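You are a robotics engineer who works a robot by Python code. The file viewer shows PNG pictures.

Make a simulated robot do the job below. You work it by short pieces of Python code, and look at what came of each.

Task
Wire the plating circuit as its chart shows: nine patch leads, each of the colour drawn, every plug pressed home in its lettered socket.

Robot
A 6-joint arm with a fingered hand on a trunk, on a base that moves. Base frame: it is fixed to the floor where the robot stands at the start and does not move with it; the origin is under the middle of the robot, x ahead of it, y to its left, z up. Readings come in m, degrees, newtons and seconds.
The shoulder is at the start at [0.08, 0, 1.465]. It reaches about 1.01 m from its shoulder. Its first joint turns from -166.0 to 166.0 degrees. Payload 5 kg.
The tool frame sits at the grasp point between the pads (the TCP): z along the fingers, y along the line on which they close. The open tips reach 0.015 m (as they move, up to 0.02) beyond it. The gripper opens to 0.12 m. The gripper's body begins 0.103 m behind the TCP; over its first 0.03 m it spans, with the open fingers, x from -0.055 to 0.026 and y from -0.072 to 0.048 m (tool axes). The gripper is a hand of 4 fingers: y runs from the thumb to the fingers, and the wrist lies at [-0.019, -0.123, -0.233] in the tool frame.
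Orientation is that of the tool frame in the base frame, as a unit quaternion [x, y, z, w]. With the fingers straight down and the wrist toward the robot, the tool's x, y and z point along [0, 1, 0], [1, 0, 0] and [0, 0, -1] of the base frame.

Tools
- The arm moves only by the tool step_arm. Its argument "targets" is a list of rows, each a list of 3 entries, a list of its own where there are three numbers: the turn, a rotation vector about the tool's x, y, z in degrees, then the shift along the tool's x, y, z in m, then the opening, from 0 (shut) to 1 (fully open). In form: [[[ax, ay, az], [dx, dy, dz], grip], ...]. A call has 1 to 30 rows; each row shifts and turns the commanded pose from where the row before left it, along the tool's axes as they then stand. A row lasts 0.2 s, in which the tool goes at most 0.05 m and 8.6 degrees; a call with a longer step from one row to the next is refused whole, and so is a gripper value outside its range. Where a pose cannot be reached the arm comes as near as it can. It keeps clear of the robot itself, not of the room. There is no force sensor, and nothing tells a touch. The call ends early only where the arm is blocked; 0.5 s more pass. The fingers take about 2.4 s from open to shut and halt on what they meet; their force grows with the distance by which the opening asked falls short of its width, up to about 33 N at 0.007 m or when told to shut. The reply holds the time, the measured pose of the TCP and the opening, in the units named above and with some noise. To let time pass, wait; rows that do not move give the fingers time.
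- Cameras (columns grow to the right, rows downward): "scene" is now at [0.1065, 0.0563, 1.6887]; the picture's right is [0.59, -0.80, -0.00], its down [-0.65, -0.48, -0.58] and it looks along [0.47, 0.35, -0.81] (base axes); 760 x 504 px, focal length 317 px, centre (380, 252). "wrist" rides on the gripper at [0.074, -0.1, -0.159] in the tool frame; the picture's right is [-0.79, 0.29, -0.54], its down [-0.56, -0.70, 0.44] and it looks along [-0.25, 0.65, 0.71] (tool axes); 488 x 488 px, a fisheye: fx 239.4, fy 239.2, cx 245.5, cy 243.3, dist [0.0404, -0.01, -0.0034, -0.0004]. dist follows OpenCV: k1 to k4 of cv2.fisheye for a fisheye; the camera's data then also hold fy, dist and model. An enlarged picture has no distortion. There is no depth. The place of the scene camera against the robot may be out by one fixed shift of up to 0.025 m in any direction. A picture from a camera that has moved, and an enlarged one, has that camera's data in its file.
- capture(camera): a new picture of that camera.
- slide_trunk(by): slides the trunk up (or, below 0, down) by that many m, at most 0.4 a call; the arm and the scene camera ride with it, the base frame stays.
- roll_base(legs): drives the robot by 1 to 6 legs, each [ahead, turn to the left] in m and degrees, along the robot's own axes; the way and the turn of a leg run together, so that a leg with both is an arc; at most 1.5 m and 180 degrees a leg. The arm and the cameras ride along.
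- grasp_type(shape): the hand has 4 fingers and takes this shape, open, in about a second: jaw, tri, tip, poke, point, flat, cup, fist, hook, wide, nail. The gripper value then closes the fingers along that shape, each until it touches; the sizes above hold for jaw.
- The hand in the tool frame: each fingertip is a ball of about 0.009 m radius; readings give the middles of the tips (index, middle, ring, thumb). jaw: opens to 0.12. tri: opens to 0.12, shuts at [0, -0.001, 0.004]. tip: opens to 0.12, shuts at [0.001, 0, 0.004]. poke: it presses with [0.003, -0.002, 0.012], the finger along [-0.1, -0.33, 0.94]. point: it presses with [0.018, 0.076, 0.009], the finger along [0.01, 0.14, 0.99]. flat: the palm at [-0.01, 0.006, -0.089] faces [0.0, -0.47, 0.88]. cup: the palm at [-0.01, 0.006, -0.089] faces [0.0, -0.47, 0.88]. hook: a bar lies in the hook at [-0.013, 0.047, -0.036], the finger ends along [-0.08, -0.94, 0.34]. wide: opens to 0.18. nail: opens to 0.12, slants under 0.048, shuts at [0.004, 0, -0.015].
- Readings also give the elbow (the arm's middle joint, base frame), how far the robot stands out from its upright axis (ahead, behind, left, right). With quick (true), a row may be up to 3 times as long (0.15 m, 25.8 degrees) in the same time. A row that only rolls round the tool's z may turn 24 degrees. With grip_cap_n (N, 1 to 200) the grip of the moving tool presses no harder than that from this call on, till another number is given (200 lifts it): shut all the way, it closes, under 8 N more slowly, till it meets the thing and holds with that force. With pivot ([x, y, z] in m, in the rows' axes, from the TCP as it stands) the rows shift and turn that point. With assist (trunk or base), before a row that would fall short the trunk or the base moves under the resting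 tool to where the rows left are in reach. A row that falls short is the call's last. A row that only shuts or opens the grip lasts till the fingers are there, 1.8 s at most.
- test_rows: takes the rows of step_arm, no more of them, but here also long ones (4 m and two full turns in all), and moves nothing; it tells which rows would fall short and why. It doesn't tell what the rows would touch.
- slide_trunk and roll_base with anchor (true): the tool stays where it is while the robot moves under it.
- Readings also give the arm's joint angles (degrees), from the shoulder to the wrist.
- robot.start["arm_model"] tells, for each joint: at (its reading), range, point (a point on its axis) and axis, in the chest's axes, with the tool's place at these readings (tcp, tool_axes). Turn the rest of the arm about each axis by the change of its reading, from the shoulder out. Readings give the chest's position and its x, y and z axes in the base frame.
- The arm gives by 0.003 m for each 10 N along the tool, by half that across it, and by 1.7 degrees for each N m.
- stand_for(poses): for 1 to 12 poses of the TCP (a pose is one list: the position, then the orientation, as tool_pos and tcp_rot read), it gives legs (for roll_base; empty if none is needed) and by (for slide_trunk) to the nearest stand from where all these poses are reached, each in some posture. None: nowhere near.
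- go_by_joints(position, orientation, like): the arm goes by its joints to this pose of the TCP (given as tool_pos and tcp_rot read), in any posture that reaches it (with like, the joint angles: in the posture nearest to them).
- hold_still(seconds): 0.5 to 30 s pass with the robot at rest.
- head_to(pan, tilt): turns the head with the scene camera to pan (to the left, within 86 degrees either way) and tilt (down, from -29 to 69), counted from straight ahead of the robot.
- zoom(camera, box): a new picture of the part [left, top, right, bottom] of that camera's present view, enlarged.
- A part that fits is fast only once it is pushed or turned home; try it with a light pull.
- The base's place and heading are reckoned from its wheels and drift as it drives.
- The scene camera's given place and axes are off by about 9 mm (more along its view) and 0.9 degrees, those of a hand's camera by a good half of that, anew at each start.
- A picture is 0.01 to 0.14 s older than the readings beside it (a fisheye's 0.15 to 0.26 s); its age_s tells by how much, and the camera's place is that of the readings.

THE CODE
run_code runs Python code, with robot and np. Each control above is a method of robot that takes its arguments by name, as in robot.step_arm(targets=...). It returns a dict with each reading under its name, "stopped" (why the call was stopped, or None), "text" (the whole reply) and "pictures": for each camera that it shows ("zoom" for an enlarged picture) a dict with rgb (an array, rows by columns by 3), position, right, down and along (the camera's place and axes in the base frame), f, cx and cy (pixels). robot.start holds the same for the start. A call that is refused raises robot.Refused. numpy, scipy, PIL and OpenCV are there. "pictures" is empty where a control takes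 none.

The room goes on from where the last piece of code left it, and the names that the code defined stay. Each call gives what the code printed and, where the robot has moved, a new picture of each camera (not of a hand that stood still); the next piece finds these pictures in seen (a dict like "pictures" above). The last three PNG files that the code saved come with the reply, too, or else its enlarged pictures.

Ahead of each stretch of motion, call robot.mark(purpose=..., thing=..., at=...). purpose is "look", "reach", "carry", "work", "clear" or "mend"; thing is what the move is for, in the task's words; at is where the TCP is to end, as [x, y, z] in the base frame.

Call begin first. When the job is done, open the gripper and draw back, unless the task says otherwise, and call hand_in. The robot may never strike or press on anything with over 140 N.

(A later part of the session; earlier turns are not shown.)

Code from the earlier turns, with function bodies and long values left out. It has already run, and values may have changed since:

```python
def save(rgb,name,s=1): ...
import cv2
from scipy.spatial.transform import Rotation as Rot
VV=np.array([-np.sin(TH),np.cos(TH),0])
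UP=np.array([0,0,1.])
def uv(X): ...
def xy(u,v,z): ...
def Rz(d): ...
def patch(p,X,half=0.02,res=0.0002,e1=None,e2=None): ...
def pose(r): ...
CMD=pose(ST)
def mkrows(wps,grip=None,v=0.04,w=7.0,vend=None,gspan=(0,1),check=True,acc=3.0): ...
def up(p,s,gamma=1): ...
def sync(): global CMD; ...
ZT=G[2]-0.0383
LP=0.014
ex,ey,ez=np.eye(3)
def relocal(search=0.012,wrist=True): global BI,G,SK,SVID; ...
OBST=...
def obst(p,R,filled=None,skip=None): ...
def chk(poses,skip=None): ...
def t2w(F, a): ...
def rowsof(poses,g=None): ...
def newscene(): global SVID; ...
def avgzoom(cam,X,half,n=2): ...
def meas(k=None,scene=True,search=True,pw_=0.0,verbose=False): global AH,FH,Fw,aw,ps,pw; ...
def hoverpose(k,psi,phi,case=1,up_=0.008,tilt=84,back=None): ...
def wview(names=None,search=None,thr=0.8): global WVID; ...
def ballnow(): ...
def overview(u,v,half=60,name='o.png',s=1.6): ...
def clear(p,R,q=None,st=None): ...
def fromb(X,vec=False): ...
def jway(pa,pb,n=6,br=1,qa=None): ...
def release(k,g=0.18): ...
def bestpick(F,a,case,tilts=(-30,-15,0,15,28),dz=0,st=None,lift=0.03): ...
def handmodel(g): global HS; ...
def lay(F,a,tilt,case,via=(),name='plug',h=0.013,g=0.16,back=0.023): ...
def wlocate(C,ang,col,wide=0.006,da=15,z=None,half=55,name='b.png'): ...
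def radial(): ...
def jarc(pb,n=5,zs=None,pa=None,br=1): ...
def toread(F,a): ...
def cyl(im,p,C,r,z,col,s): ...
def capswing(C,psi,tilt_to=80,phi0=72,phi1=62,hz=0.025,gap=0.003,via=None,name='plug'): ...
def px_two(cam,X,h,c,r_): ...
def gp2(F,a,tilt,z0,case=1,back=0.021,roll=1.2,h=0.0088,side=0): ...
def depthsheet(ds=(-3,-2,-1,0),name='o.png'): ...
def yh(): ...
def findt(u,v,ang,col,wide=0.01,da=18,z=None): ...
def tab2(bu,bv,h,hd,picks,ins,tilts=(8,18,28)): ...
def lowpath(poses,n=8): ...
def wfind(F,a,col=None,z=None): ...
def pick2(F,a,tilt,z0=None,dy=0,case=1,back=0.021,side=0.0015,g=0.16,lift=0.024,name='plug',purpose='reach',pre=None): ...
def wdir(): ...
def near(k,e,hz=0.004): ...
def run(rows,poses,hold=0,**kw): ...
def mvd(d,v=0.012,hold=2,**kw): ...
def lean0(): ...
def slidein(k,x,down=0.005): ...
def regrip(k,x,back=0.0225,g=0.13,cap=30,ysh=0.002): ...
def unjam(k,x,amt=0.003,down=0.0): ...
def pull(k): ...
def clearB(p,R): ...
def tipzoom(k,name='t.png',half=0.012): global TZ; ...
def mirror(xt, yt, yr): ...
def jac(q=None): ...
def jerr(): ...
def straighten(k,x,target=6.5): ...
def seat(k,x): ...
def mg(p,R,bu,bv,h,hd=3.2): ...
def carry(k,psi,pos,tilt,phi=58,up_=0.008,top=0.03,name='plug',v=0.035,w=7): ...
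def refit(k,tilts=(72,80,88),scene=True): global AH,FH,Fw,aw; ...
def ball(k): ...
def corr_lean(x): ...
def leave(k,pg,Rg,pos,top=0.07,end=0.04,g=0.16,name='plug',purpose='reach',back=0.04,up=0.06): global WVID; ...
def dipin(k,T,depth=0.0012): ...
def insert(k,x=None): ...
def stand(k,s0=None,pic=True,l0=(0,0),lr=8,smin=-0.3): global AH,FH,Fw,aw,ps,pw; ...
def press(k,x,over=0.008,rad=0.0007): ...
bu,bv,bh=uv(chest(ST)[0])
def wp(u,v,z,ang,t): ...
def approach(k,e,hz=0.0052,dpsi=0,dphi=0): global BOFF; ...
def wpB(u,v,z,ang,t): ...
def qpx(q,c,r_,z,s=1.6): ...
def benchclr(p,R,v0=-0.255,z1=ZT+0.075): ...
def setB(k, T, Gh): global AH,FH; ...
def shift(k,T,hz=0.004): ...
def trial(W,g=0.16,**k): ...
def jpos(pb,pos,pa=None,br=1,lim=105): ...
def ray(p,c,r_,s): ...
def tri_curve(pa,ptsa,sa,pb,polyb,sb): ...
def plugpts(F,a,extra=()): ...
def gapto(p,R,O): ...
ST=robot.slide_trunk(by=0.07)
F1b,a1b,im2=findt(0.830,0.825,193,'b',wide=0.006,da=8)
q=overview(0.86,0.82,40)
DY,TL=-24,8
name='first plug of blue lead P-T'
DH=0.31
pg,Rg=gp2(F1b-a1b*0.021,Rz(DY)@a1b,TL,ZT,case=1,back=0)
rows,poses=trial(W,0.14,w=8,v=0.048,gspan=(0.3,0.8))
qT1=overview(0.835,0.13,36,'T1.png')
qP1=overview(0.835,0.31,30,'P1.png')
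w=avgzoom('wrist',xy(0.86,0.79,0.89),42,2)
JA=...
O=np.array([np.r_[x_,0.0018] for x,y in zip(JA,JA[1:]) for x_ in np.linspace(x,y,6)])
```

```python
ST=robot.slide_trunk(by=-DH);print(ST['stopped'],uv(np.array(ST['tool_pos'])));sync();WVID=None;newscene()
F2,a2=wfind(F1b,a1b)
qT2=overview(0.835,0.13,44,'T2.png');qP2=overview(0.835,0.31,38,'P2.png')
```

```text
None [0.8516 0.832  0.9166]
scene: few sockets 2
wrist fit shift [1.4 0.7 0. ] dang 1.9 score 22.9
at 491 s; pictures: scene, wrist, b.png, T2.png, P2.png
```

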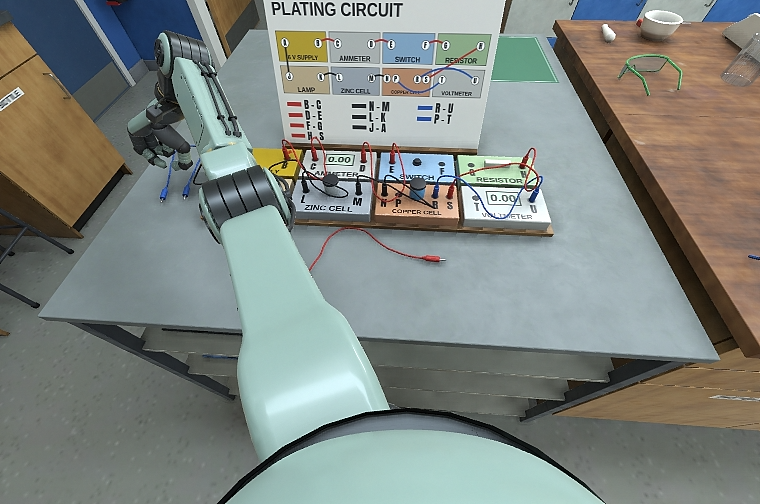

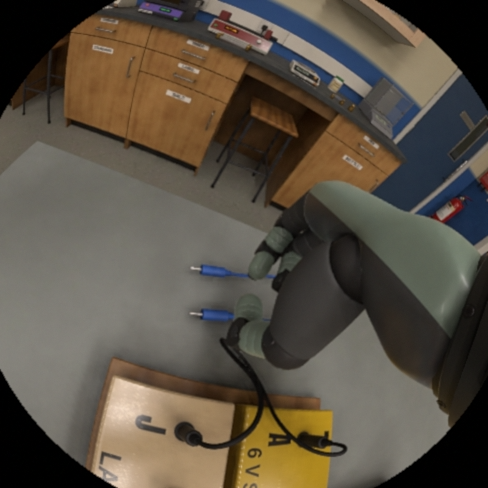

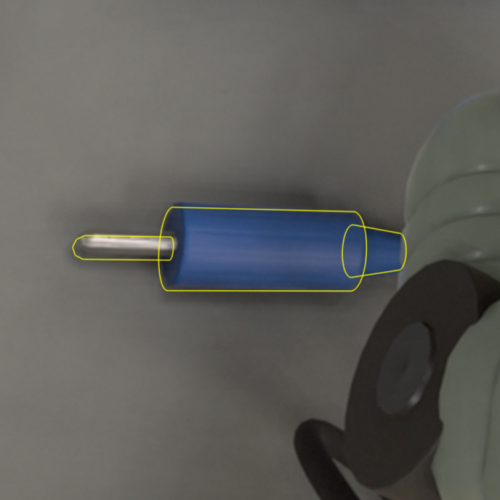

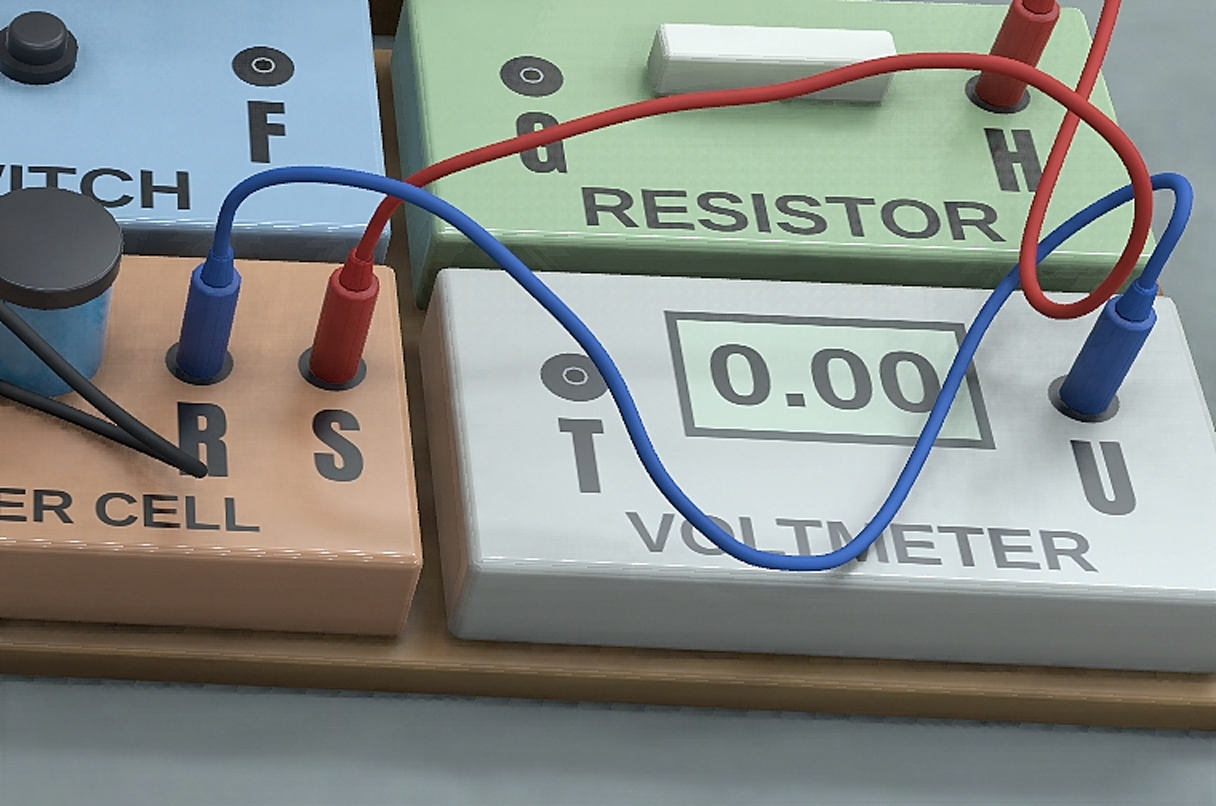

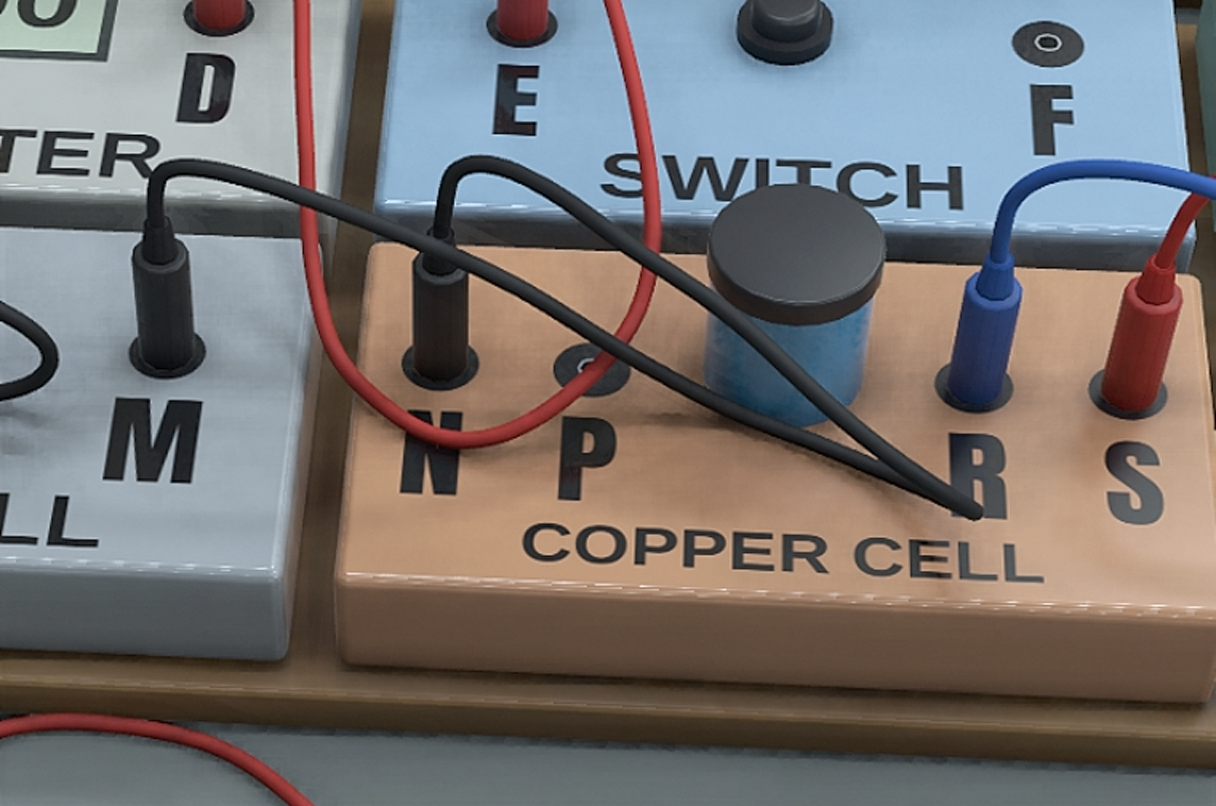

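```python
print('blue R-U');BL=tri_curve(qT2,[(240,195),(320,175),(420,197),(510,262),(590,345),(630,415),(665,485),(730,545),(805,563),(880,520),(935,420),(985,310)],1.6,qT1,np.array([(248,310),(258,280),(290,268),(350,280),(420,308),(490,365),(560,430),(595,495),(630,555),(680,600),(730,613),(790,600),(840,550),(890,455),(930,370),(985,297),(1060,260)]),1.6)
print('red H-S');RS=tri_curve(qT2,[(390,205),(450,168),(550,137),(650,107),(760,92),(870,68),(970,61),(1060,85),(1130,160)],1.6,qT1,np.array([(378,315),(395,285),(430,263),(530,240),(620,220),(730,210),(840,191),(920,200),(990,240),(1040,295)]),1.6)
print('black N');BN=tri_curve(qP2,[(460,168),(500,167),(560,195),(620,242),(700,292),(780,355),(860,432),(930,490)],1.6,qP1,np.array([(453,290),(460,265),(480,255),(520,270),(580,315),(640,370),(720,425),(790,500),(860,555),(925,585)]),1.6)
print('black M');BM=tri_curve(qP2,[(180,167),(260,183),(350,215),(440,250),(520,288),(590,332),(660,372),(760,420),(870,465)],1.6,qP1,np.array([(190,265),(210,254),(260,266),(350,297),(440,327),(520,360),(590,390),(670,425),(770,467),(860,507),(925,552)]),1.6)
print('red D-E');RDE=tri_curve(qP2,[(635,80),(652,190),(645,280),(615,350),(570,395),(520,427),(465,439),(400,418),(340,360)],1.6,qP1,np.array([(595,0),(620,110),(642,210),(648,290),(632,370),(595,420),(540,460),(485,477),(420,455),(365,405),(335,340)]),1.6)
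print({k:uv(SK[k]).round(3) for k in 'NPRSTU'},OBST['cu'])
```

```text
blue R-U
(240, 195) [0.82  0.232 0.947] h 57 err 0.1
(320, 175) [0.813 0.217 0.959] h 70 err 0.1
(420, 197) [0.802 0.197 0.963] h 74 err 0.2
(510, 262) [0.788 0.178 0.958] h 69 err 0.3
(590, 345) [0.777 0.159 0.945] h 56 err 0.1
(630, 415) [0.765 0.15  0.937] h 48 err 0.2
(665, 485) [0.756 0.14  0.925] h 35 err 0.0
(730, 545) [0.75  0.124 0.913] h 24 err 0.2
(805, 563) [0.756 0.103 0.902] h 12 err 0.3
(880, 520) [0.772 0.083 0.9  ] h 10 err 0.0
(935, 420) [0.749 0.094 0.955] h 66 err 0.0
(985, 310) [0.696 0.121 1.036] h 146 err 0.0
red H-S
(390, 205) [0.822 0.198 0.943] h 53 err 0.1
(450, 168) [0.824 0.186 0.953] h 64 err 0.3
(550, 137) [0.826 0.166 0.961] h 71 err 0.4
(650, 107) [0.827 0.146 0.969] h 80 err 0.4
(760, 92) [0.828 0.123 0.974] h 84 err 0.1
(870, 68) [0.829 0.102 0.981] h 91 err 0.3
(970, 61) [0.827 0.082 0.984] h 95 err 0.1
(1060, 85) [0.818 0.065 0.986] h 96 err 0.3
(1130, 160) [0.811 0.047 0.972] h 83 err 0.1
black N
(460, 168) [0.821 0.342 0.947] h 58 err 0.0
(500, 167) [0.818 0.334 0.95 ] h 61 err 0.1
(560, 195) [0.809 0.322 0.951] h 62 err 0.3
(620, 242) [0.799 0.31  0.949] h 60 err 0.2
(700, 292) [0.787 0.295 0.949] h 60 err 0.1
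(780, 355) [0.774 0.279 0.945] h 56 err 0.2
(860, 432) [0.765 0.263 0.935] h 46 err 0.0
(930, 490) [0.764 0.249 0.921] h 31 err 0.3
black M
(180, 167) [0.821 0.397 0.945] h 55 err 0.3
(260, 183) [0.816 0.381 0.946] h 56 err 0.3
(350, 215) [0.812 0.363 0.942] h 53 err 0.3
(440, 250) [0.811 0.345 0.935] h 46 err 0.3
(520, 288) [0.808 0.329 0.928] h 39 err 0.0
(590, 332) [0.81  0.315 0.916] h 26 err 0.3
(660, 372) [0.81  0.3   0.905] h 15 err 0.1
(760, 420) [0.806 0.279 0.896] h 6 err 0.5
(870, 465) [0.798 0.256 0.892] h 3 err 0.5
red D-E
(635, 80) [0.724 0.31  1.052] h 162 err 0.1
(652, 190) [0.793 0.305 0.968] h 78 err 0.0
(645, 280) [0.884 0.302 0.861] h -29 err 0.0
(615, 350) [1.043 0.306 0.683] h -206 err 0.0
(570, 395) [0.806 0.318 0.901] h 11 err 0.3
(520, 427) [0.802 0.328 0.896] h 6 err 0.3
(465, 439) [0.801 0.339 0.893] h 3 err 0.3
(400, 418) [0.808 0.353 0.891] h 1 err 0.3
(340, 360) [0.821 0.367 0.894] h 5 err 0.1
{'N': array([0.825, 0.346, 0.89 ]), 'P': array([0.825, 0.314, 0.89 ]), 'R': array([0.824, 0.234, 0.89 ]), 'S': array([0.824, 0.202, 0.89 ]), 'T': array([0.823, 0.144, 0.89 ]), 'U': array([0.823, 0.024, 0.89 ])} (0.002, -0.095, 0.018, 0.035)
at 491 s; pictures: none, as the robot has not moved
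```

```python
Fm=F1b*0.4+F2*0.6
pg,Rg=gp2(Fm-a1b*0.021,Rz(DY)@a1b,TL,ZT,case=1,back=0,side=0.0008)
FH,AH=pick2(Fm,a1b,TL,dy=DY,case=1,g=0.14,side=0.0008,name=name,pre=[(pg+a1b*0.02+UP*0.05,Rg),(pg+a1b*0.018+UP*0.018,Rg)])
```

```text
plan: rows 8 margin 28 jump 0 min|j6| 76 clear [ 0.     0.076 -0.001] qend [-29.  68.   0.  30.  33. -76. -46.]
nearest obstacle J 36
t 492.6 stop None tcp [0.8503 0.8298 0.8449] err mm [-1.2 -1.8  2.1] deg [-0.02 -0.33 -0.02] w 0.0181 tips [0.0041, 0.0183, -0.0139] [0.0028, -0.0173, -0.0163]
tips above surface [ 8.6 10. ] mid-plug [-0.9  0.   3.5]
t 493.5 stop None tcp [0.8501 0.8299 0.8445] err mm [-1.4 -1.7  1.7] deg [-0.02 -0.33 -0.02] w 0.0087 tips [0.005, 0.0115, -0.0155] [0.0039, -0.016, -0.0171]
t 494.6 stop None tcp [0.8509 0.8308 0.8665] err mm [-0.6 -0.8 -0.3] deg [-0.02 -0.33 -0.02] w 0.0065 tips [0.005, 0.011, -0.0157] [0.0039, -0.016, -0.0171]
tip gap 27.1
at 495 s; pictures: scene, wrist
```

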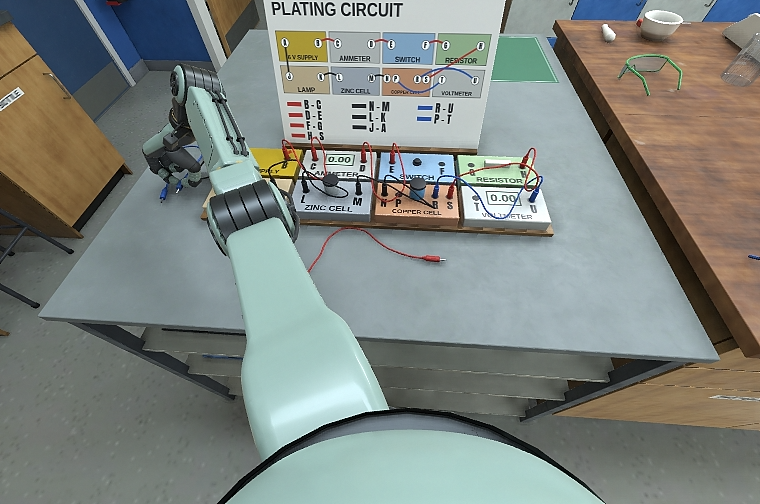

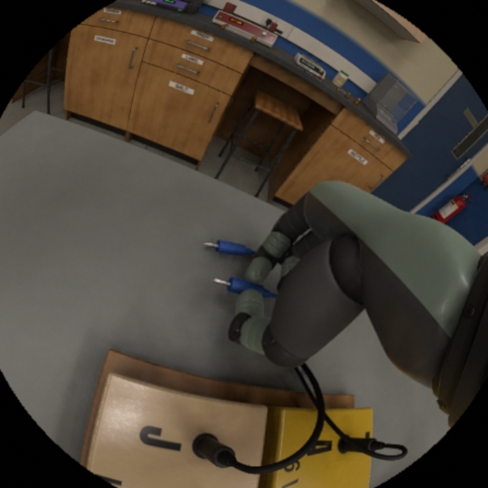

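```python
robot.mark(purpose='carry',thing=name+' to socket T',at=(SK['T']+UP*0.035).tolist())
ST=robot.slide_trunk(by=0.21);print(ST['stopped'],uv(np.array(ST['tool_pos'])));sync();WVID=None
ph,Rh=hoverpose('T',100,64,tilt=82,up_=0.009)
h=-Rh[:,2].copy();h[2]=0;h/=np.linalg.norm(h);print(uv(h),uv(ph))
pre=(ph+h*0.035+UP*0.06-VV*0.012,Rh)
pos=[(0.76,0.83,1.12),(0.67,0.77,1.145),(0.625,0.63,1.155),(0.615,0.48,1.16),(0.605,0.32,1.15),(0.59,0.16,1.10),(0.59,0.02,1.04),(0.62,-0.04,1.01),(0.71,0.03,1.0)]
W=jpos(pre,pos)
rows,poses=trial(W,None,w=8,v=0.042);lowpath(poses);chk(poses)
```

```text
None [0.8517 0.8309 1.0759]
[-0.9848 -0.1736  0.    ] [0.8436 0.1518 0.9291]
plan: rows 36 margin 1 jump 1 min|j6| 80 clear [0.093 0.117 0.093] qend [  44.   19.    0.   93.   71.  -99. -143.]
[0.8494 0.8309 1.077 ] [-29.  67.   0.  36.  32. -81. -43.] 34 [0.202 0.12  0.206]
[0.825  0.8306 1.0887] [-30.  61.   0.  51.  31. -87. -39.] 28 [0.213 0.146 0.217]
[0.7699 0.8264 1.1141] [-32.  52.   0.  73.  31. -95. -33.] 20 [0.235 0.205 0.239]
[0.7109 0.7973 1.1336] [ -33.   44.    0.   94.   32. -102.  -29.] 13 [0.2   0.262 0.26 ]
[0.6607 0.7382 1.147 ] [ -31.   34.    0.  116.   35. -105.  -27.] 10 [0.153 0.31  0.285]
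[0.6356 0.6592 1.1527] [ -22.   24.    0.  132.   43. -105.  -29.] 10 [0.123 0.33  0.299]
[0.6217 0.5773 1.1567] [  -8.   16.    0.  142.   54. -104.  -34.] 5 [0.117 0.349 0.304]
[0.616  0.4943 1.1585] [   9.   11.    0.  146.   68. -103.  -42.] 1 [0.126 0.36  0.303]
[0.6107 0.4114 1.1557] [  27.    7.    0.  145.   82. -104.  -53.] 2 [0.148 0.372 0.299]
[0.6051 0.3288 1.1472] [  44.    3.    0.  142.   92. -105.  -65.] 5 [0.17  0.385 0.288]
[0.5983 0.2483 1.1276] [  58.    1.    0.  137.   96. -106.  -79.] 9 [0.188 0.401 0.267]
[0.592  0.1695 1.1016] [  69.   -0.    0.  130.   97. -106.  -92.] 9 [0.196 0.412 0.24 ]
[0.59   0.0922 1.071 ] [  75.    2.    0.  123.   93. -107. -105.] 8 [0.196 0.411 0.21 ]
[0.5945 0.0163 1.0378] [  78.    6.    0.  115.   86. -105. -119.] 10 [0.17  0.405 0.179]
[ 0.6435 -0.0216  1.0074] [  72.   13.    0.  104.   78. -105. -133.] 10 [0.146 0.365 0.151]
[0.7078 0.0306 1.0002] [  61.   16.    0.   99.   76. -105. -137.] 10 [0.13  0.3   0.128]
[0.7666 0.0891 0.9938] [  52.   17.    0.   96.   73. -101. -140.] 14 [0.1   0.24  0.099]
[0.8044 0.1287 0.9896] [  45.   19.    0.   93.   72.  -99. -143.] 16 [0.093 0.2   0.093]
(0.85 0.83 0.194) (0.77 0.83 0.231) (0.66 0.74 0.258) (0.62 0.58 0.256) (0.61 0.41 0.247) (0.60 0.25 0.211) (0.59 0.09 0.138) (0.64 -0.02 0.096) (0.77 0.09 0.087)
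nearest obstacle S 70
at 498 s; pictures: scene, wrist
```

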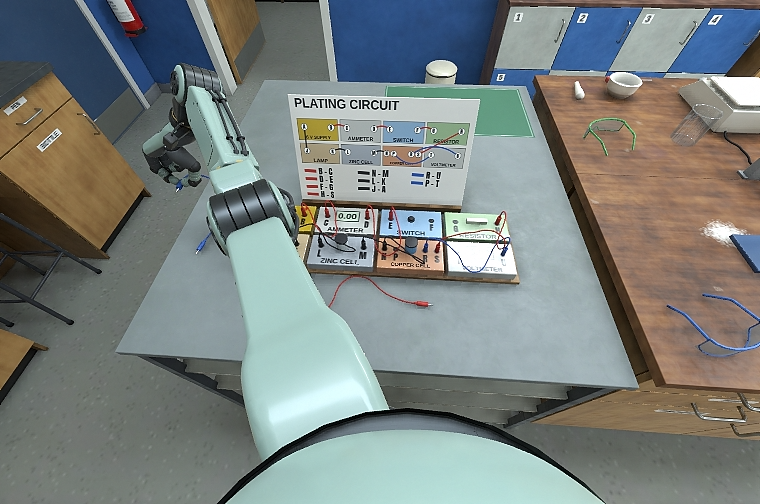

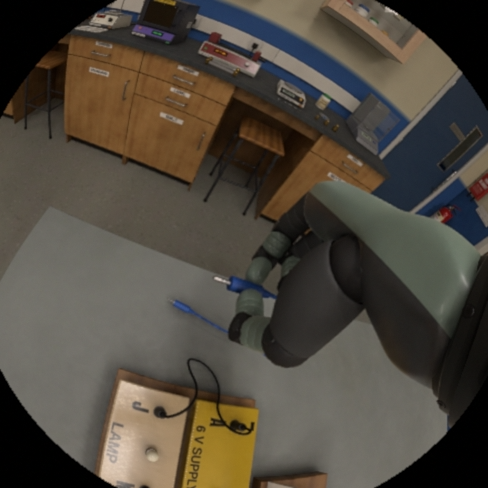

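```python
pos=[(0.77,0.83,1.12),(0.69,0.77,1.15),(0.665,0.63,1.17),(0.67,0.48,1.175),(0.65,0.32,1.165),(0.605,0.16,1.11),(0.59,0.02,1.045),(0.62,-0.04,1.01),(0.71,0.03,1.0)]
W=jpos(pre,pos)
rows,poses=mkrows(W,None,w=8,v=0.043);lowpath(poses);chk(poses)
run(rows,poses,hold=2);newscene()
q=overview(0.72,0.2,100)
```

```text
plan: rows 35 margin 8 jump 1 min|j6| 80 clear [0.093 0.117 0.093] qend [  44.   19.    0.   93.   71.  -99. -143.]
(0.85 0.83 0.194) (0.77 0.82 0.234) (0.68 0.72 0.267) (0.67 0.55 0.272) (0.66 0.38 0.261) (0.62 0.22 0.212) (0.59 0.06 0.134) (0.67 0.00 0.094) (0.79 0.11 0.085)
nearest obstacle S 70
t 505.5 stop None tcp [0.8096 0.1332 0.9903] err mm [ 0.4 -0.5  1.2] deg [-0.17  0.14 -0.04] w 0.0064 tips [0.005, 0.011, -0.0157] [0.0028, -0.014, -0.0169]
scene: few sockets 2
at 506 s; pictures: scene, wrist, o.png
```

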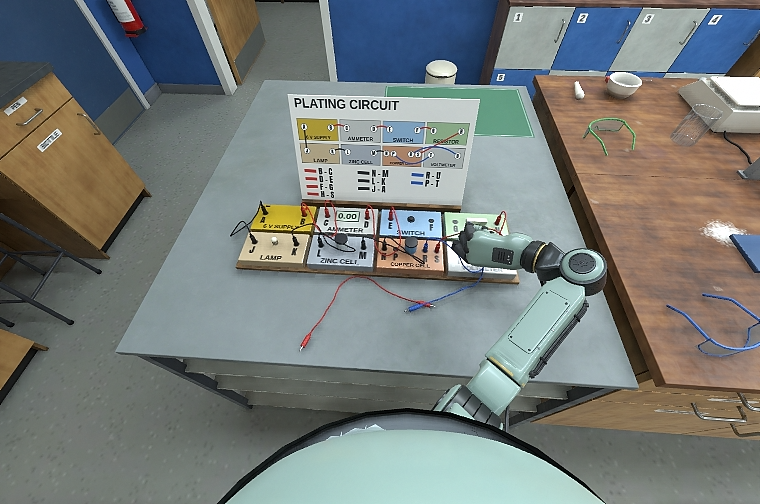

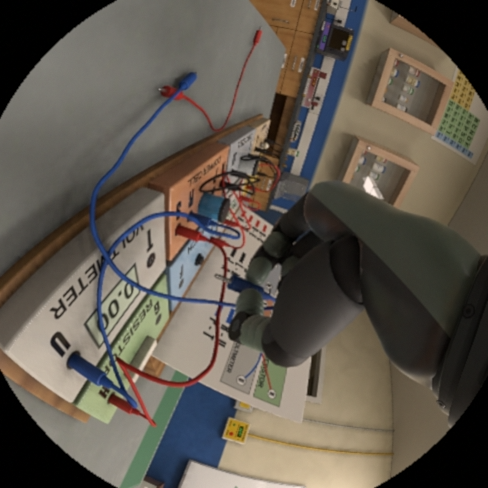

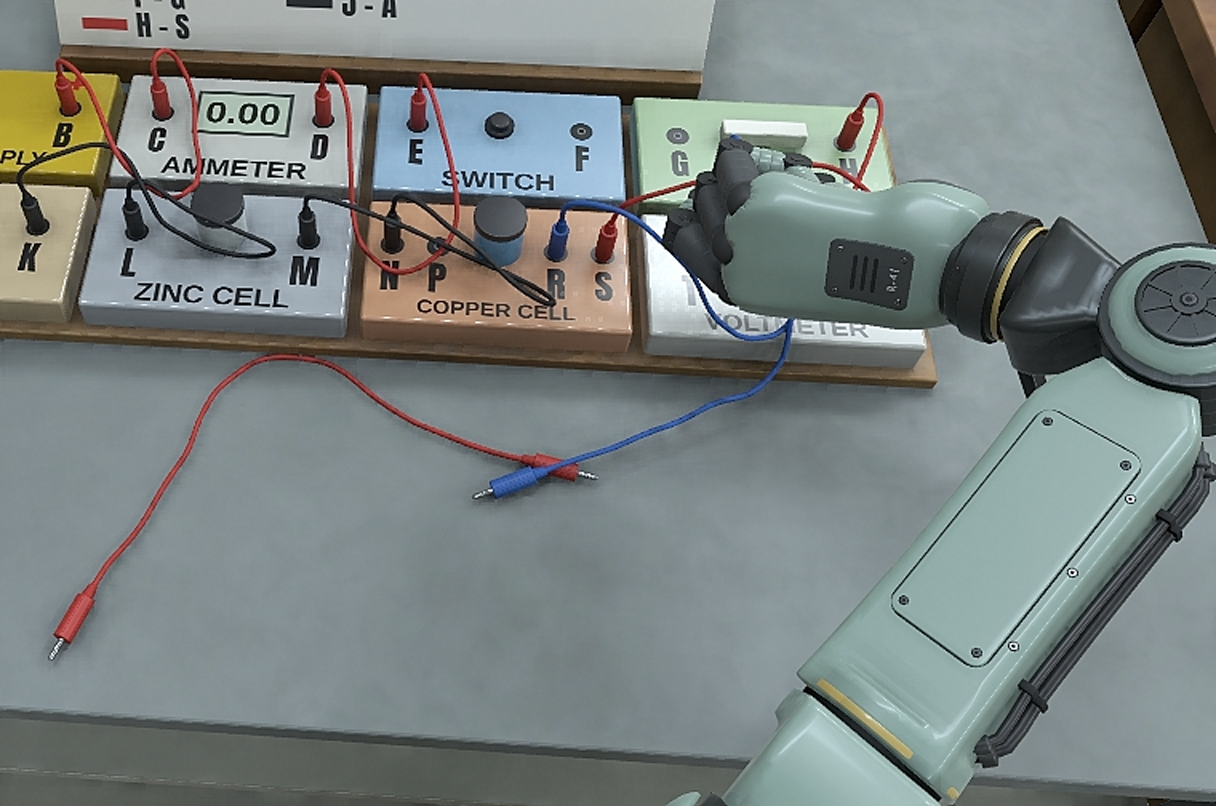

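```python
ph,Rh=hoverpose('T',100,64,tilt=82,up_=0.009)
rows,poses=mkrows([(ph+h*0.03+UP*0.018-VV*0.008,Rh),(ph+h*0.012+UP*0.003-VV*0.003,Rh),(ph,Rh)],None,v=0.018);chk(poses);run(rows,poses,hold=2)
SCN=False
e=meas('T',scene=False);tipzoom('T',half=0.016)
```

```text
plan: rows 8 margin 16 jump 0 min|j6| 91 clear [0.033 0.16  0.033] qend [  40.   20.    0.   82.   69.  -91. -152.]
nearest obstacle S 6
t 507.6 stop None tcp [0.8439 0.1509 0.9313] err mm [0.3 0.2 2.2] deg [-0.17  0.14 -0.04] w 0.0058 tips [0.005, 0.011, -0.0157] [0.0019, -0.0141, -0.0171]
W190 F0.94 G0.95 T0.89 res 0.01 [ 0.8 -0.5  0.2] [0.01 0.1  0.07]
in hand F [18.6 -1.4 -0.8] tilt 58.3 yaw 3.7 tip [30.5 -0.5  6.6] grip back 21.1 off [-2.7 -1.2  4.6]
ball-socket mm [11.6  6.1 13.8] axis [ 0.084  0.081 -0.993] lean 6.7
tipzoom: far [ 0.75  0.67 -0.  ] right [ 0.67 -0.75  0.  ] elev 13.8
at 508 s; pictures: scene, wrist, ih.png, t.png
```

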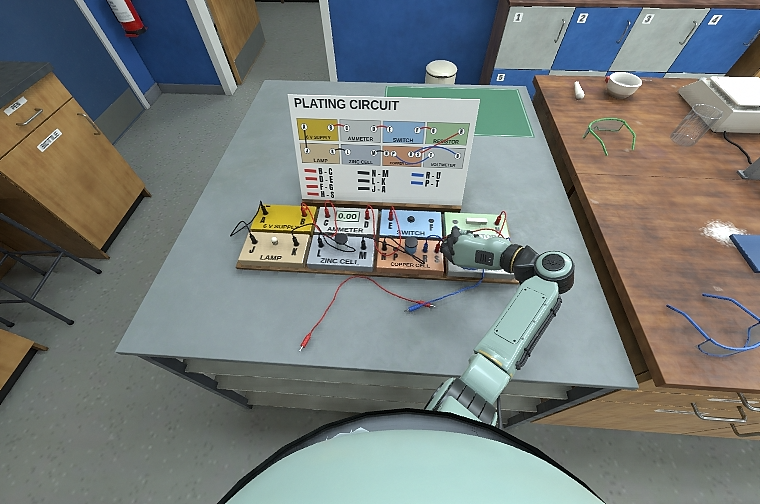

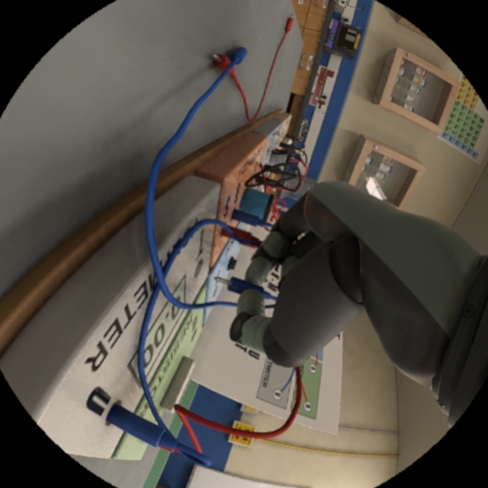

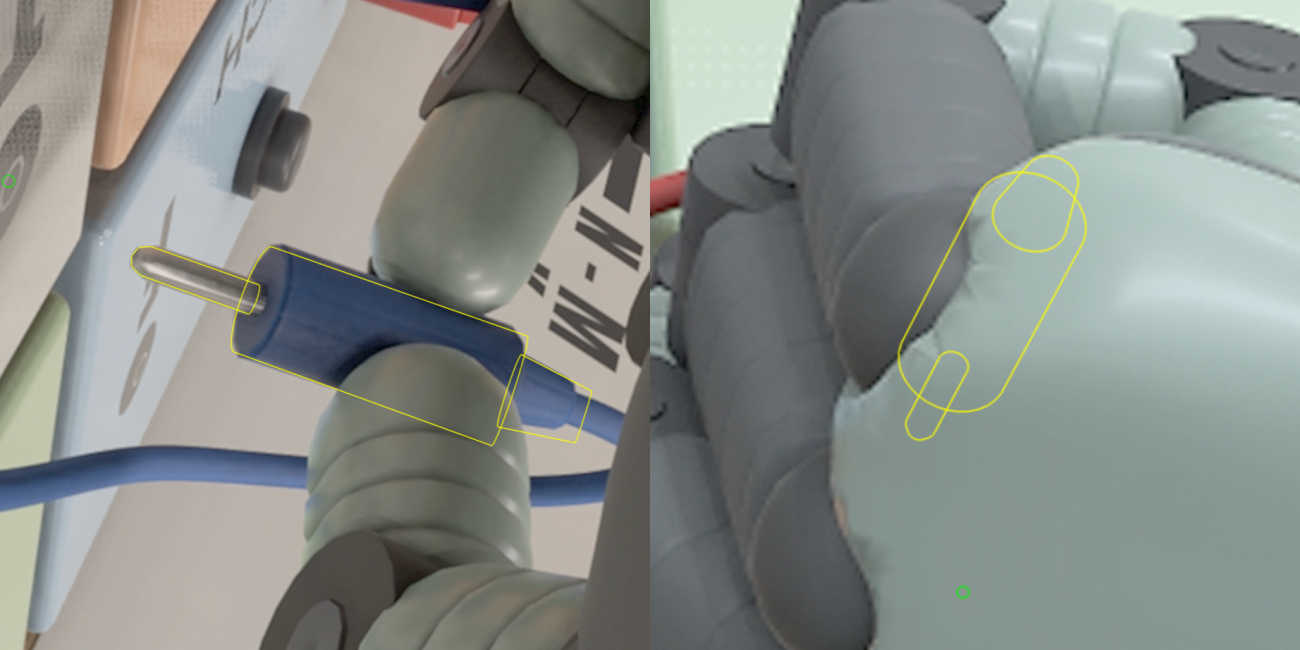

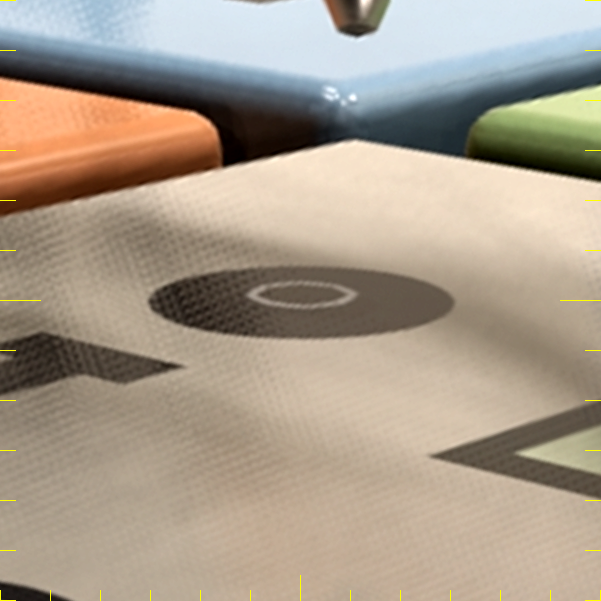

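```python
e=refit('T',(-12,-20,-28),scene=False)
tipzoom('T',half=0.022)
```

```text
35.8 35.9 [ -0.7  -0.1 -12.1   0.6 -21.9] tilt 87.9 yaw -13.8 [ 21.5  -7.4 -10.9]
  35.8 35.9 [ -0.7  -0.1 -12.2   0.6 -21.9] tilt 87.9 yaw -13.8 [ 21.5  -7.5 -10.9]
  35.8 35.9 [ -0.7  -0.1 -12.3   0.6 -21.9] tilt 88.0 yaw -13.8 [ 21.5  -7.5 -11. ]
  35.8 35.9 [ -0.7  -0.1 -12.3   0.6 -22. ] tilt 88.0 yaw -13.8 [ 21.5  -7.5 -11. ]
  35.8 35.9 [ -0.7  -0.1 -12.3   0.6 -22. ] tilt 88.0 yaw -13.8 [ 21.5  -7.5 -11. ]
in hand F [ 21.5  -7.4 -10.9] tilt 87.9 yaw -13.8 tip [ 35.1 -10.8 -10.4] grip back 19.1 off [-0.5 -1.3  4.8]
ball-socket mm [-2.9 -6.4 17. ] lean 27.5
tipzoom: far [ 0.75  0.67 -0.  ] right [ 0.67 -0.75  0.  ] elev 13.8
at 508 s; pictures: ih.png, t.png
```

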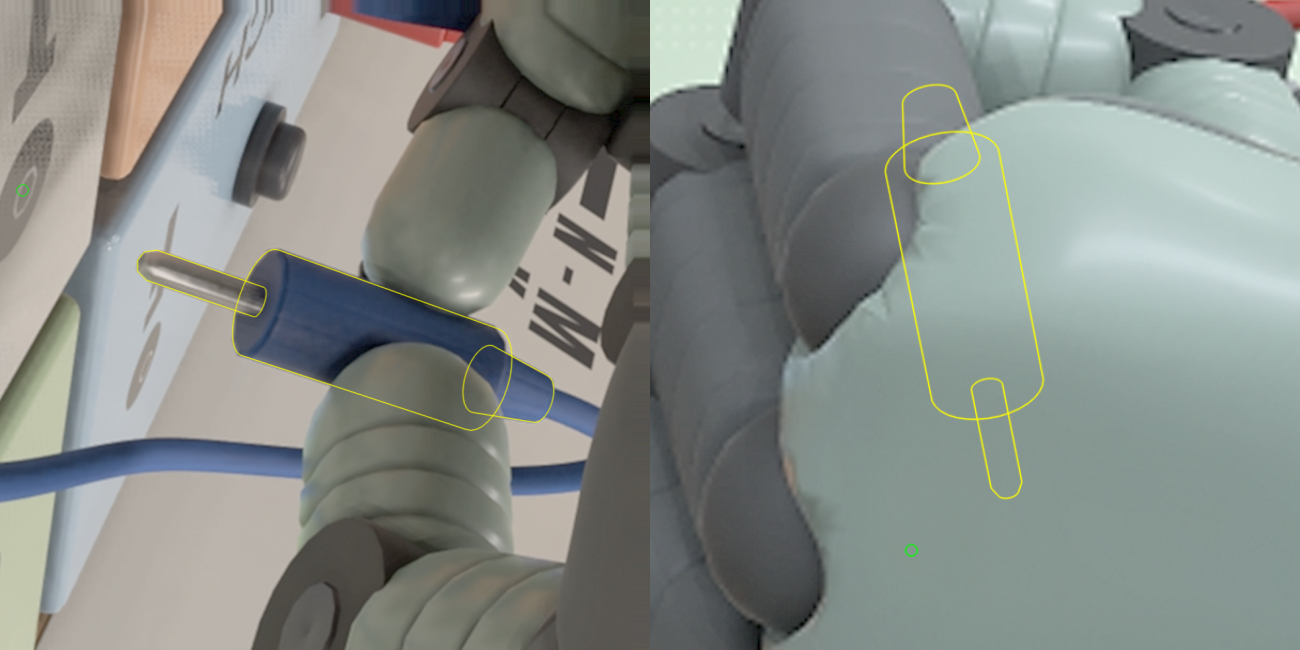

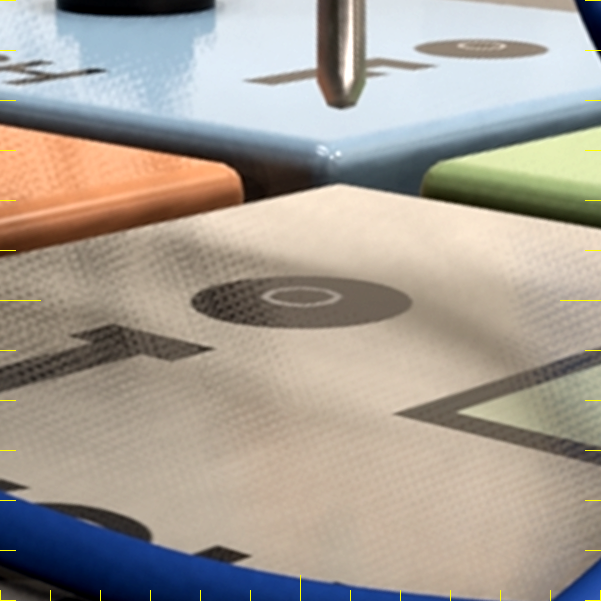

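```python
sync();p_,R_=CMD;b=FH+AH*(LP-0.0017);CAMT=np.array([0.074,-0.1,-0.159])
def turned(dpsi,dphi,droll):
    R2=Rz(dpsi)@R_@Rot.from_rotvec(-ey*np.radians(dphi)).as_matrix();hh=-R2[:,2].copy();hh[2]=0;hh/=np.linalg.norm(hh)
    return Rot.from_rotvec(hh*np.radians(droll)).as_matrix()@R2
T_=np.array(ST['fingertips']);mid=(T_[0]+T_[3])/2
for c in [(0,0,0),(8,0,0),(8,3,0),(8,0,5),(8,0,-5),(8,3,-4),(8,3,4),(12,3,4)]:
    R2=turned(*c);p2=SK['T']-R2@b;a2=R2@AH
    hh=-R2[:,2].copy();hh[2]=0;hh/=np.linalg.norm(hh);p3=SK['T']+UP*0.019+hh*0.003-R2@mid
    el=lambda p:np.degrees(np.arcsin((p+R2@CAMT-SK['T'])[2]/np.linalg.norm(p+R2@CAMT-SK['T'])))
    print(c,'lean %.0f'%np.degrees(np.arccos(-a2[2])),uv(a2).round(2),'S %.0f/%.0f'%(obst(p2,R2)['S']*1000,obst(p3,R2)['S']*1000),'clr',np.round(np.array(clear(p3,R2))*1000),'elev %.1f/%.1f'%(el(p2),el(p3)),mg(p3,R2,bu,bv,1.39),mg(p2,R2,bu,bv,1.39))
```

```text
(0, 0, 0) lean 28 [-0.35 -0.31 -0.89] S -2/11 clr [  8. 167.   8.] elev 9.3/5.5 16[J2 19 J4 78] 18[J2 19 J4 80]
(8, 0, 0) lean 28 [-0.3  -0.35 -0.89] S 1/15 clr [  8. 161.   8.] elev 9.3/5.5 11[J2 24 J4 71] 13[J2 24 J4 73]
(8, 3, 0) lean 25 [-0.26 -0.34 -0.91] S 2/15 clr [  8. 161.   8.] elev 6.8/3.1 8[J2 24 J4 70] 10[J2 23 J4 72]
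(8, 0, 5) lean 30 [-0.28 -0.42 -0.86] S -1/15 clr [  5. 161.   7.] elev 11.9/8.1 9[J2 23 J4 75] 12[J2 22 J4 77]
(8, 0, -5) lean 25 [-0.33 -0.28 -0.9 ] S 3/15 clr [  7. 161.   9.] elev 6.8/3.0 12[J2 26 J4 67] 14[J2 26 J4 68]
(8, 3, -4) lean 23 [-0.28 -0.28 -0.92] S 3/15 clr [  7. 161.   9.] elev 4.7/1.0 9[J2 25 J4 67] 11[J2 25 J4 69]
(8, 3, 4) lean 28 [-0.24 -0.4  -0.89] S 1/15 clr [  6. 161.   7.] elev 8.8/5.1 7[J2 23 J4 73] 9[J2 22 J4 76]
(12, 3, 4) lean 28 [-0.21 -0.41 -0.89] S 3/17 clr [  6. 158.   7.] elev 8.8/5.1 4[J2 25 J4 69] 6[J2 24 J4 72]
at 508 s; pictures: none, as the robot has not moved
```

```python
def approach2(k,e,R2,hz=0.0052,n=4):
    robot.mark(purpose='work',thing='plug into socket '+k,at=(pose(ST)[0]-e-UP*0.013).tolist())
    p_,R_=CMD;b=FH+AH*(LP-0.0017);B0=p_+R_@b;poses=[]
    for s in np.linspace(0,1,n+1)[1:]:
        s1=min(1,s*1.3);R=Rot.from_rotvec(Rot.from_matrix(R2@R_.T).as_rotvec()*s1).as_matrix()@R_
        poses.append((B0+(-e+UP*hz)*np.array([s1,s1,s])-R@b,R))
    chk(poses);run(rowsof(poses),poses,hold=2);wview();tipzoom(k,half=0.011)
approach2('T',e,turned(8,0,-3),hz=0.0055)
```

```text
nearest obstacle S 2
t 508.9 stop None tcp [0.8443 0.1589 0.9208] err mm [-0.7 -0.1  0.5] deg [-0.13 -0.03 -0.31] w 0.0058 tips [0.005, 0.011, -0.0157] [0.0019, -0.0141, -0.0171]
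W191 G0.94 res 0.00 [ 0.1 -0.2  0.1] [ 0.04  0.02 -0.  ]
tipzoom: far [ 0.65  0.76 -0.  ] right [ 0.76 -0.65  0.  ] elev 9.4
at 509 s; pictures: scene, wrist, t.png
```

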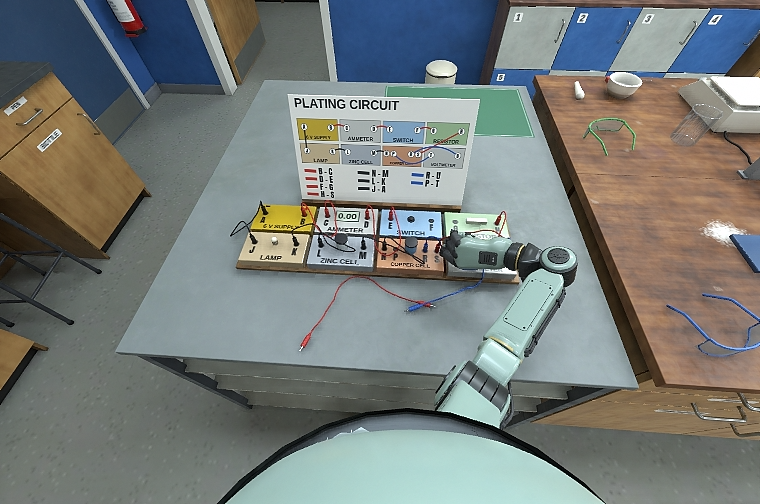

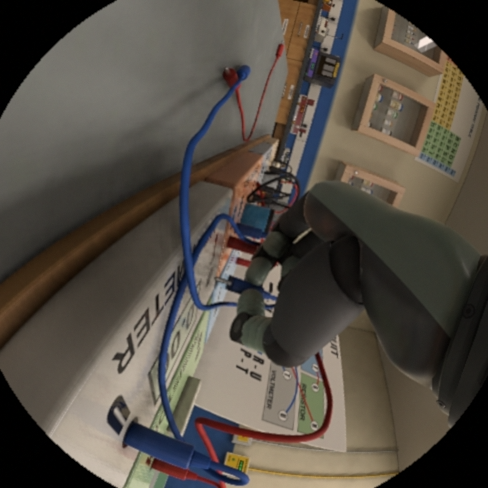

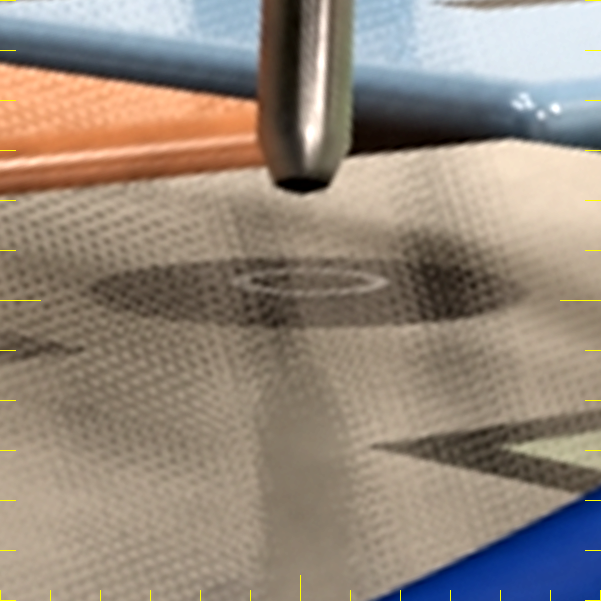

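```python
def tipzoom2(k,half=0.009,n=10):
    res=half/300;X=SK[k];p=avgzoom('wrist',X,int(half*1900),n);d=X-p['position'];d/=np.linalg.norm(d);e1=np.cross(d,UP);e1/=np.linalg.norm(e1);e2=np.cross(d,e1)
    im=patch(p,X,half,res,e1,e2).astype(np.float32).mean(2);im=cv2.GaussianBlur(im,(0,0),4)
    lo,hi=np.percentile(im[310:520,180:420],(1,99));im=(255*np.clip((im-lo)/(hi-lo),0,1)).astype(np.uint8);im=np.dstack([im]*3).copy()
    for s in range(-6,7):
        y=300+50*s;cv2.line(im,(0,y),(15 if s else 40,y),(255,255,0),1);cv2.line(im,(y,590),(y,600),(255,255,0),1)
    save(im,'t2.png')
tipzoom2('T');tipzoom('T',half=0.009)
Fw,aw=t2w(FH,AH);pw=avgzoom('wrist',Fw-aw*0.008,42,2);e=refit('T',(-20,),scene=False)
```

```text
tipzoom: far [ 0.65  0.76 -0.  ] right [ 0.76 -0.65  0.  ] elev 9.4
  32.4 32.5 [  0.2   0.1  -0.5   0.1 -22.5] tilt 88.3 yaw -14.0 [ 21.8  -7.8 -11.3]
  32.4 32.5 [  0.2   0.1  -0.6   0.1 -22.5] tilt 88.3 yaw -14.0 [ 21.8  -7.8 -11.3]
  32.4 32.5 [  0.2   0.1  -0.6   0.1 -22.5] tilt 88.3 yaw -14.0 [ 21.8  -7.8 -11.3]
  23.7 29.7 [  0.7   0.1  -8.8   0.1 -25.8] tilt 91.3 yaw -15.5 [ 24.7 -12.1 -17.8]
in hand F [ 21.8  -7.8 -11.3] tilt 88.3 yaw -14.0 tip [ 35.4 -11.2 -10.9] grip back 19.4 off [-0.5 -1.5  4.6]
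ball-socket mm [-0.4 -0.7  5.5] lean 26.7
at 509 s; pictures: t2.png, t.png, ih.png
```

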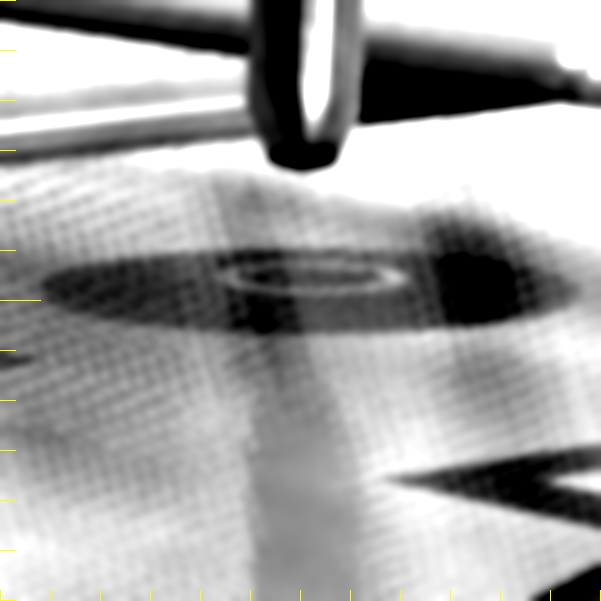

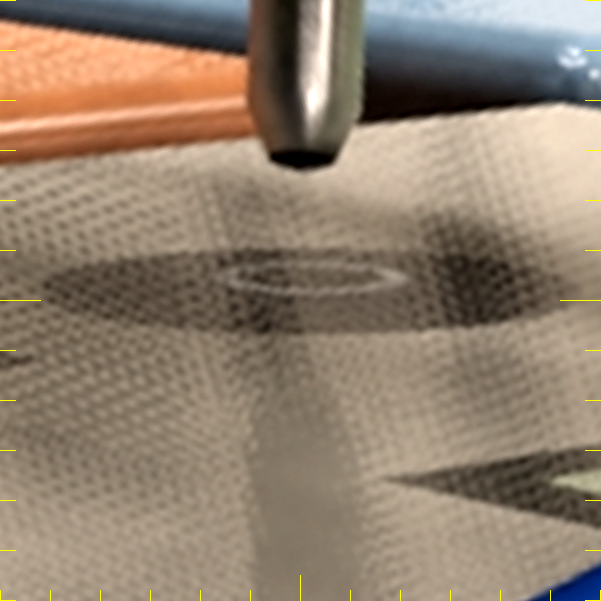

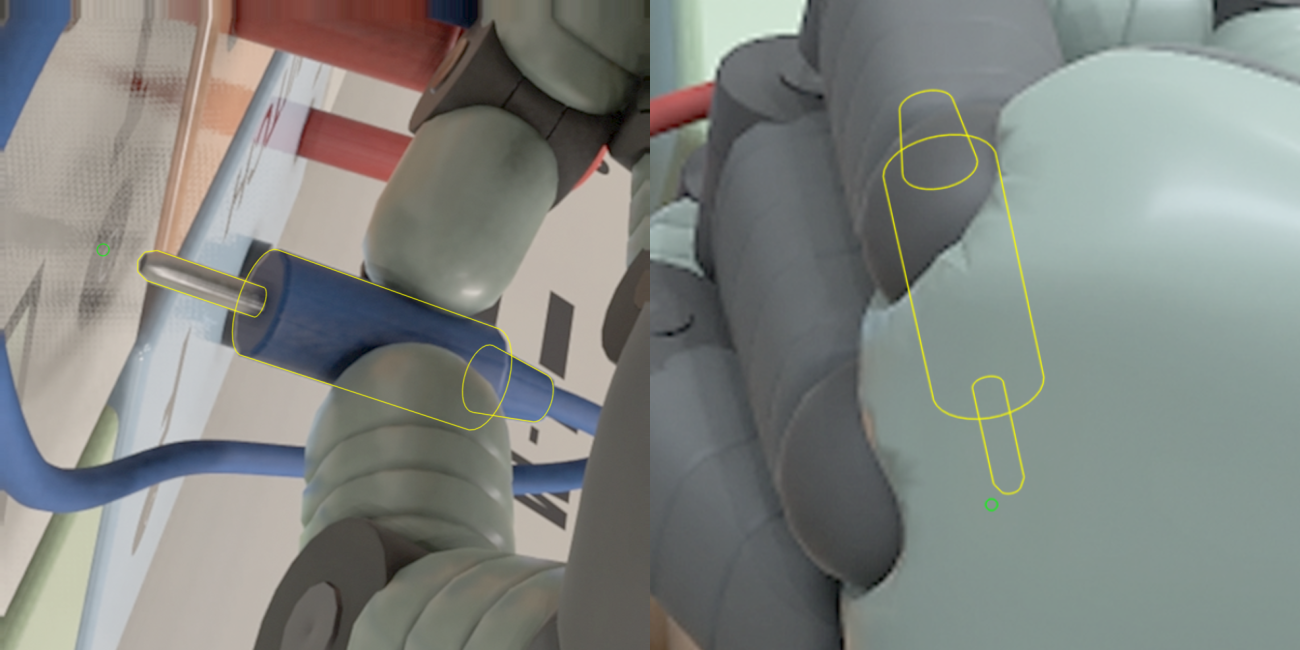

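```python
T=mirror(293,180,394);dh=TZ[5];T=T-dh*(T@dh)+dh*0.0009;T[2]=0.0052;print(uv(T)*1000)
dipin('T',T,depth=0.0013)
```

```text
by mirror: far 2.4 right -0.2 ball height 4.9 [1.4 1.9 4.9]
[0.425  0.8212 5.2   ]
t 509.8 stop None tcp [0.8434 0.1578 0.9154] err mm [-1.2 -0.4  1.6] deg [-0.13 -0.03 -0.31] w 0.0058 tips [0.005, 0.011, -0.0157] [0.0019, -0.0141, -0.0171]
   asked [-0.4 -0.8 -6.5] went [-0.9 -1.1 -5.4]
W192 G0.92 res 0.00 [0.5 0.2 0. ] [-0.02  0.08 -0.04]
tipzoom: far [ 0.65  0.76 -0.  ] right [ 0.76 -0.65  0.  ] elev 7.3
at 510 s; pictures: scene, wrist, t.png
```

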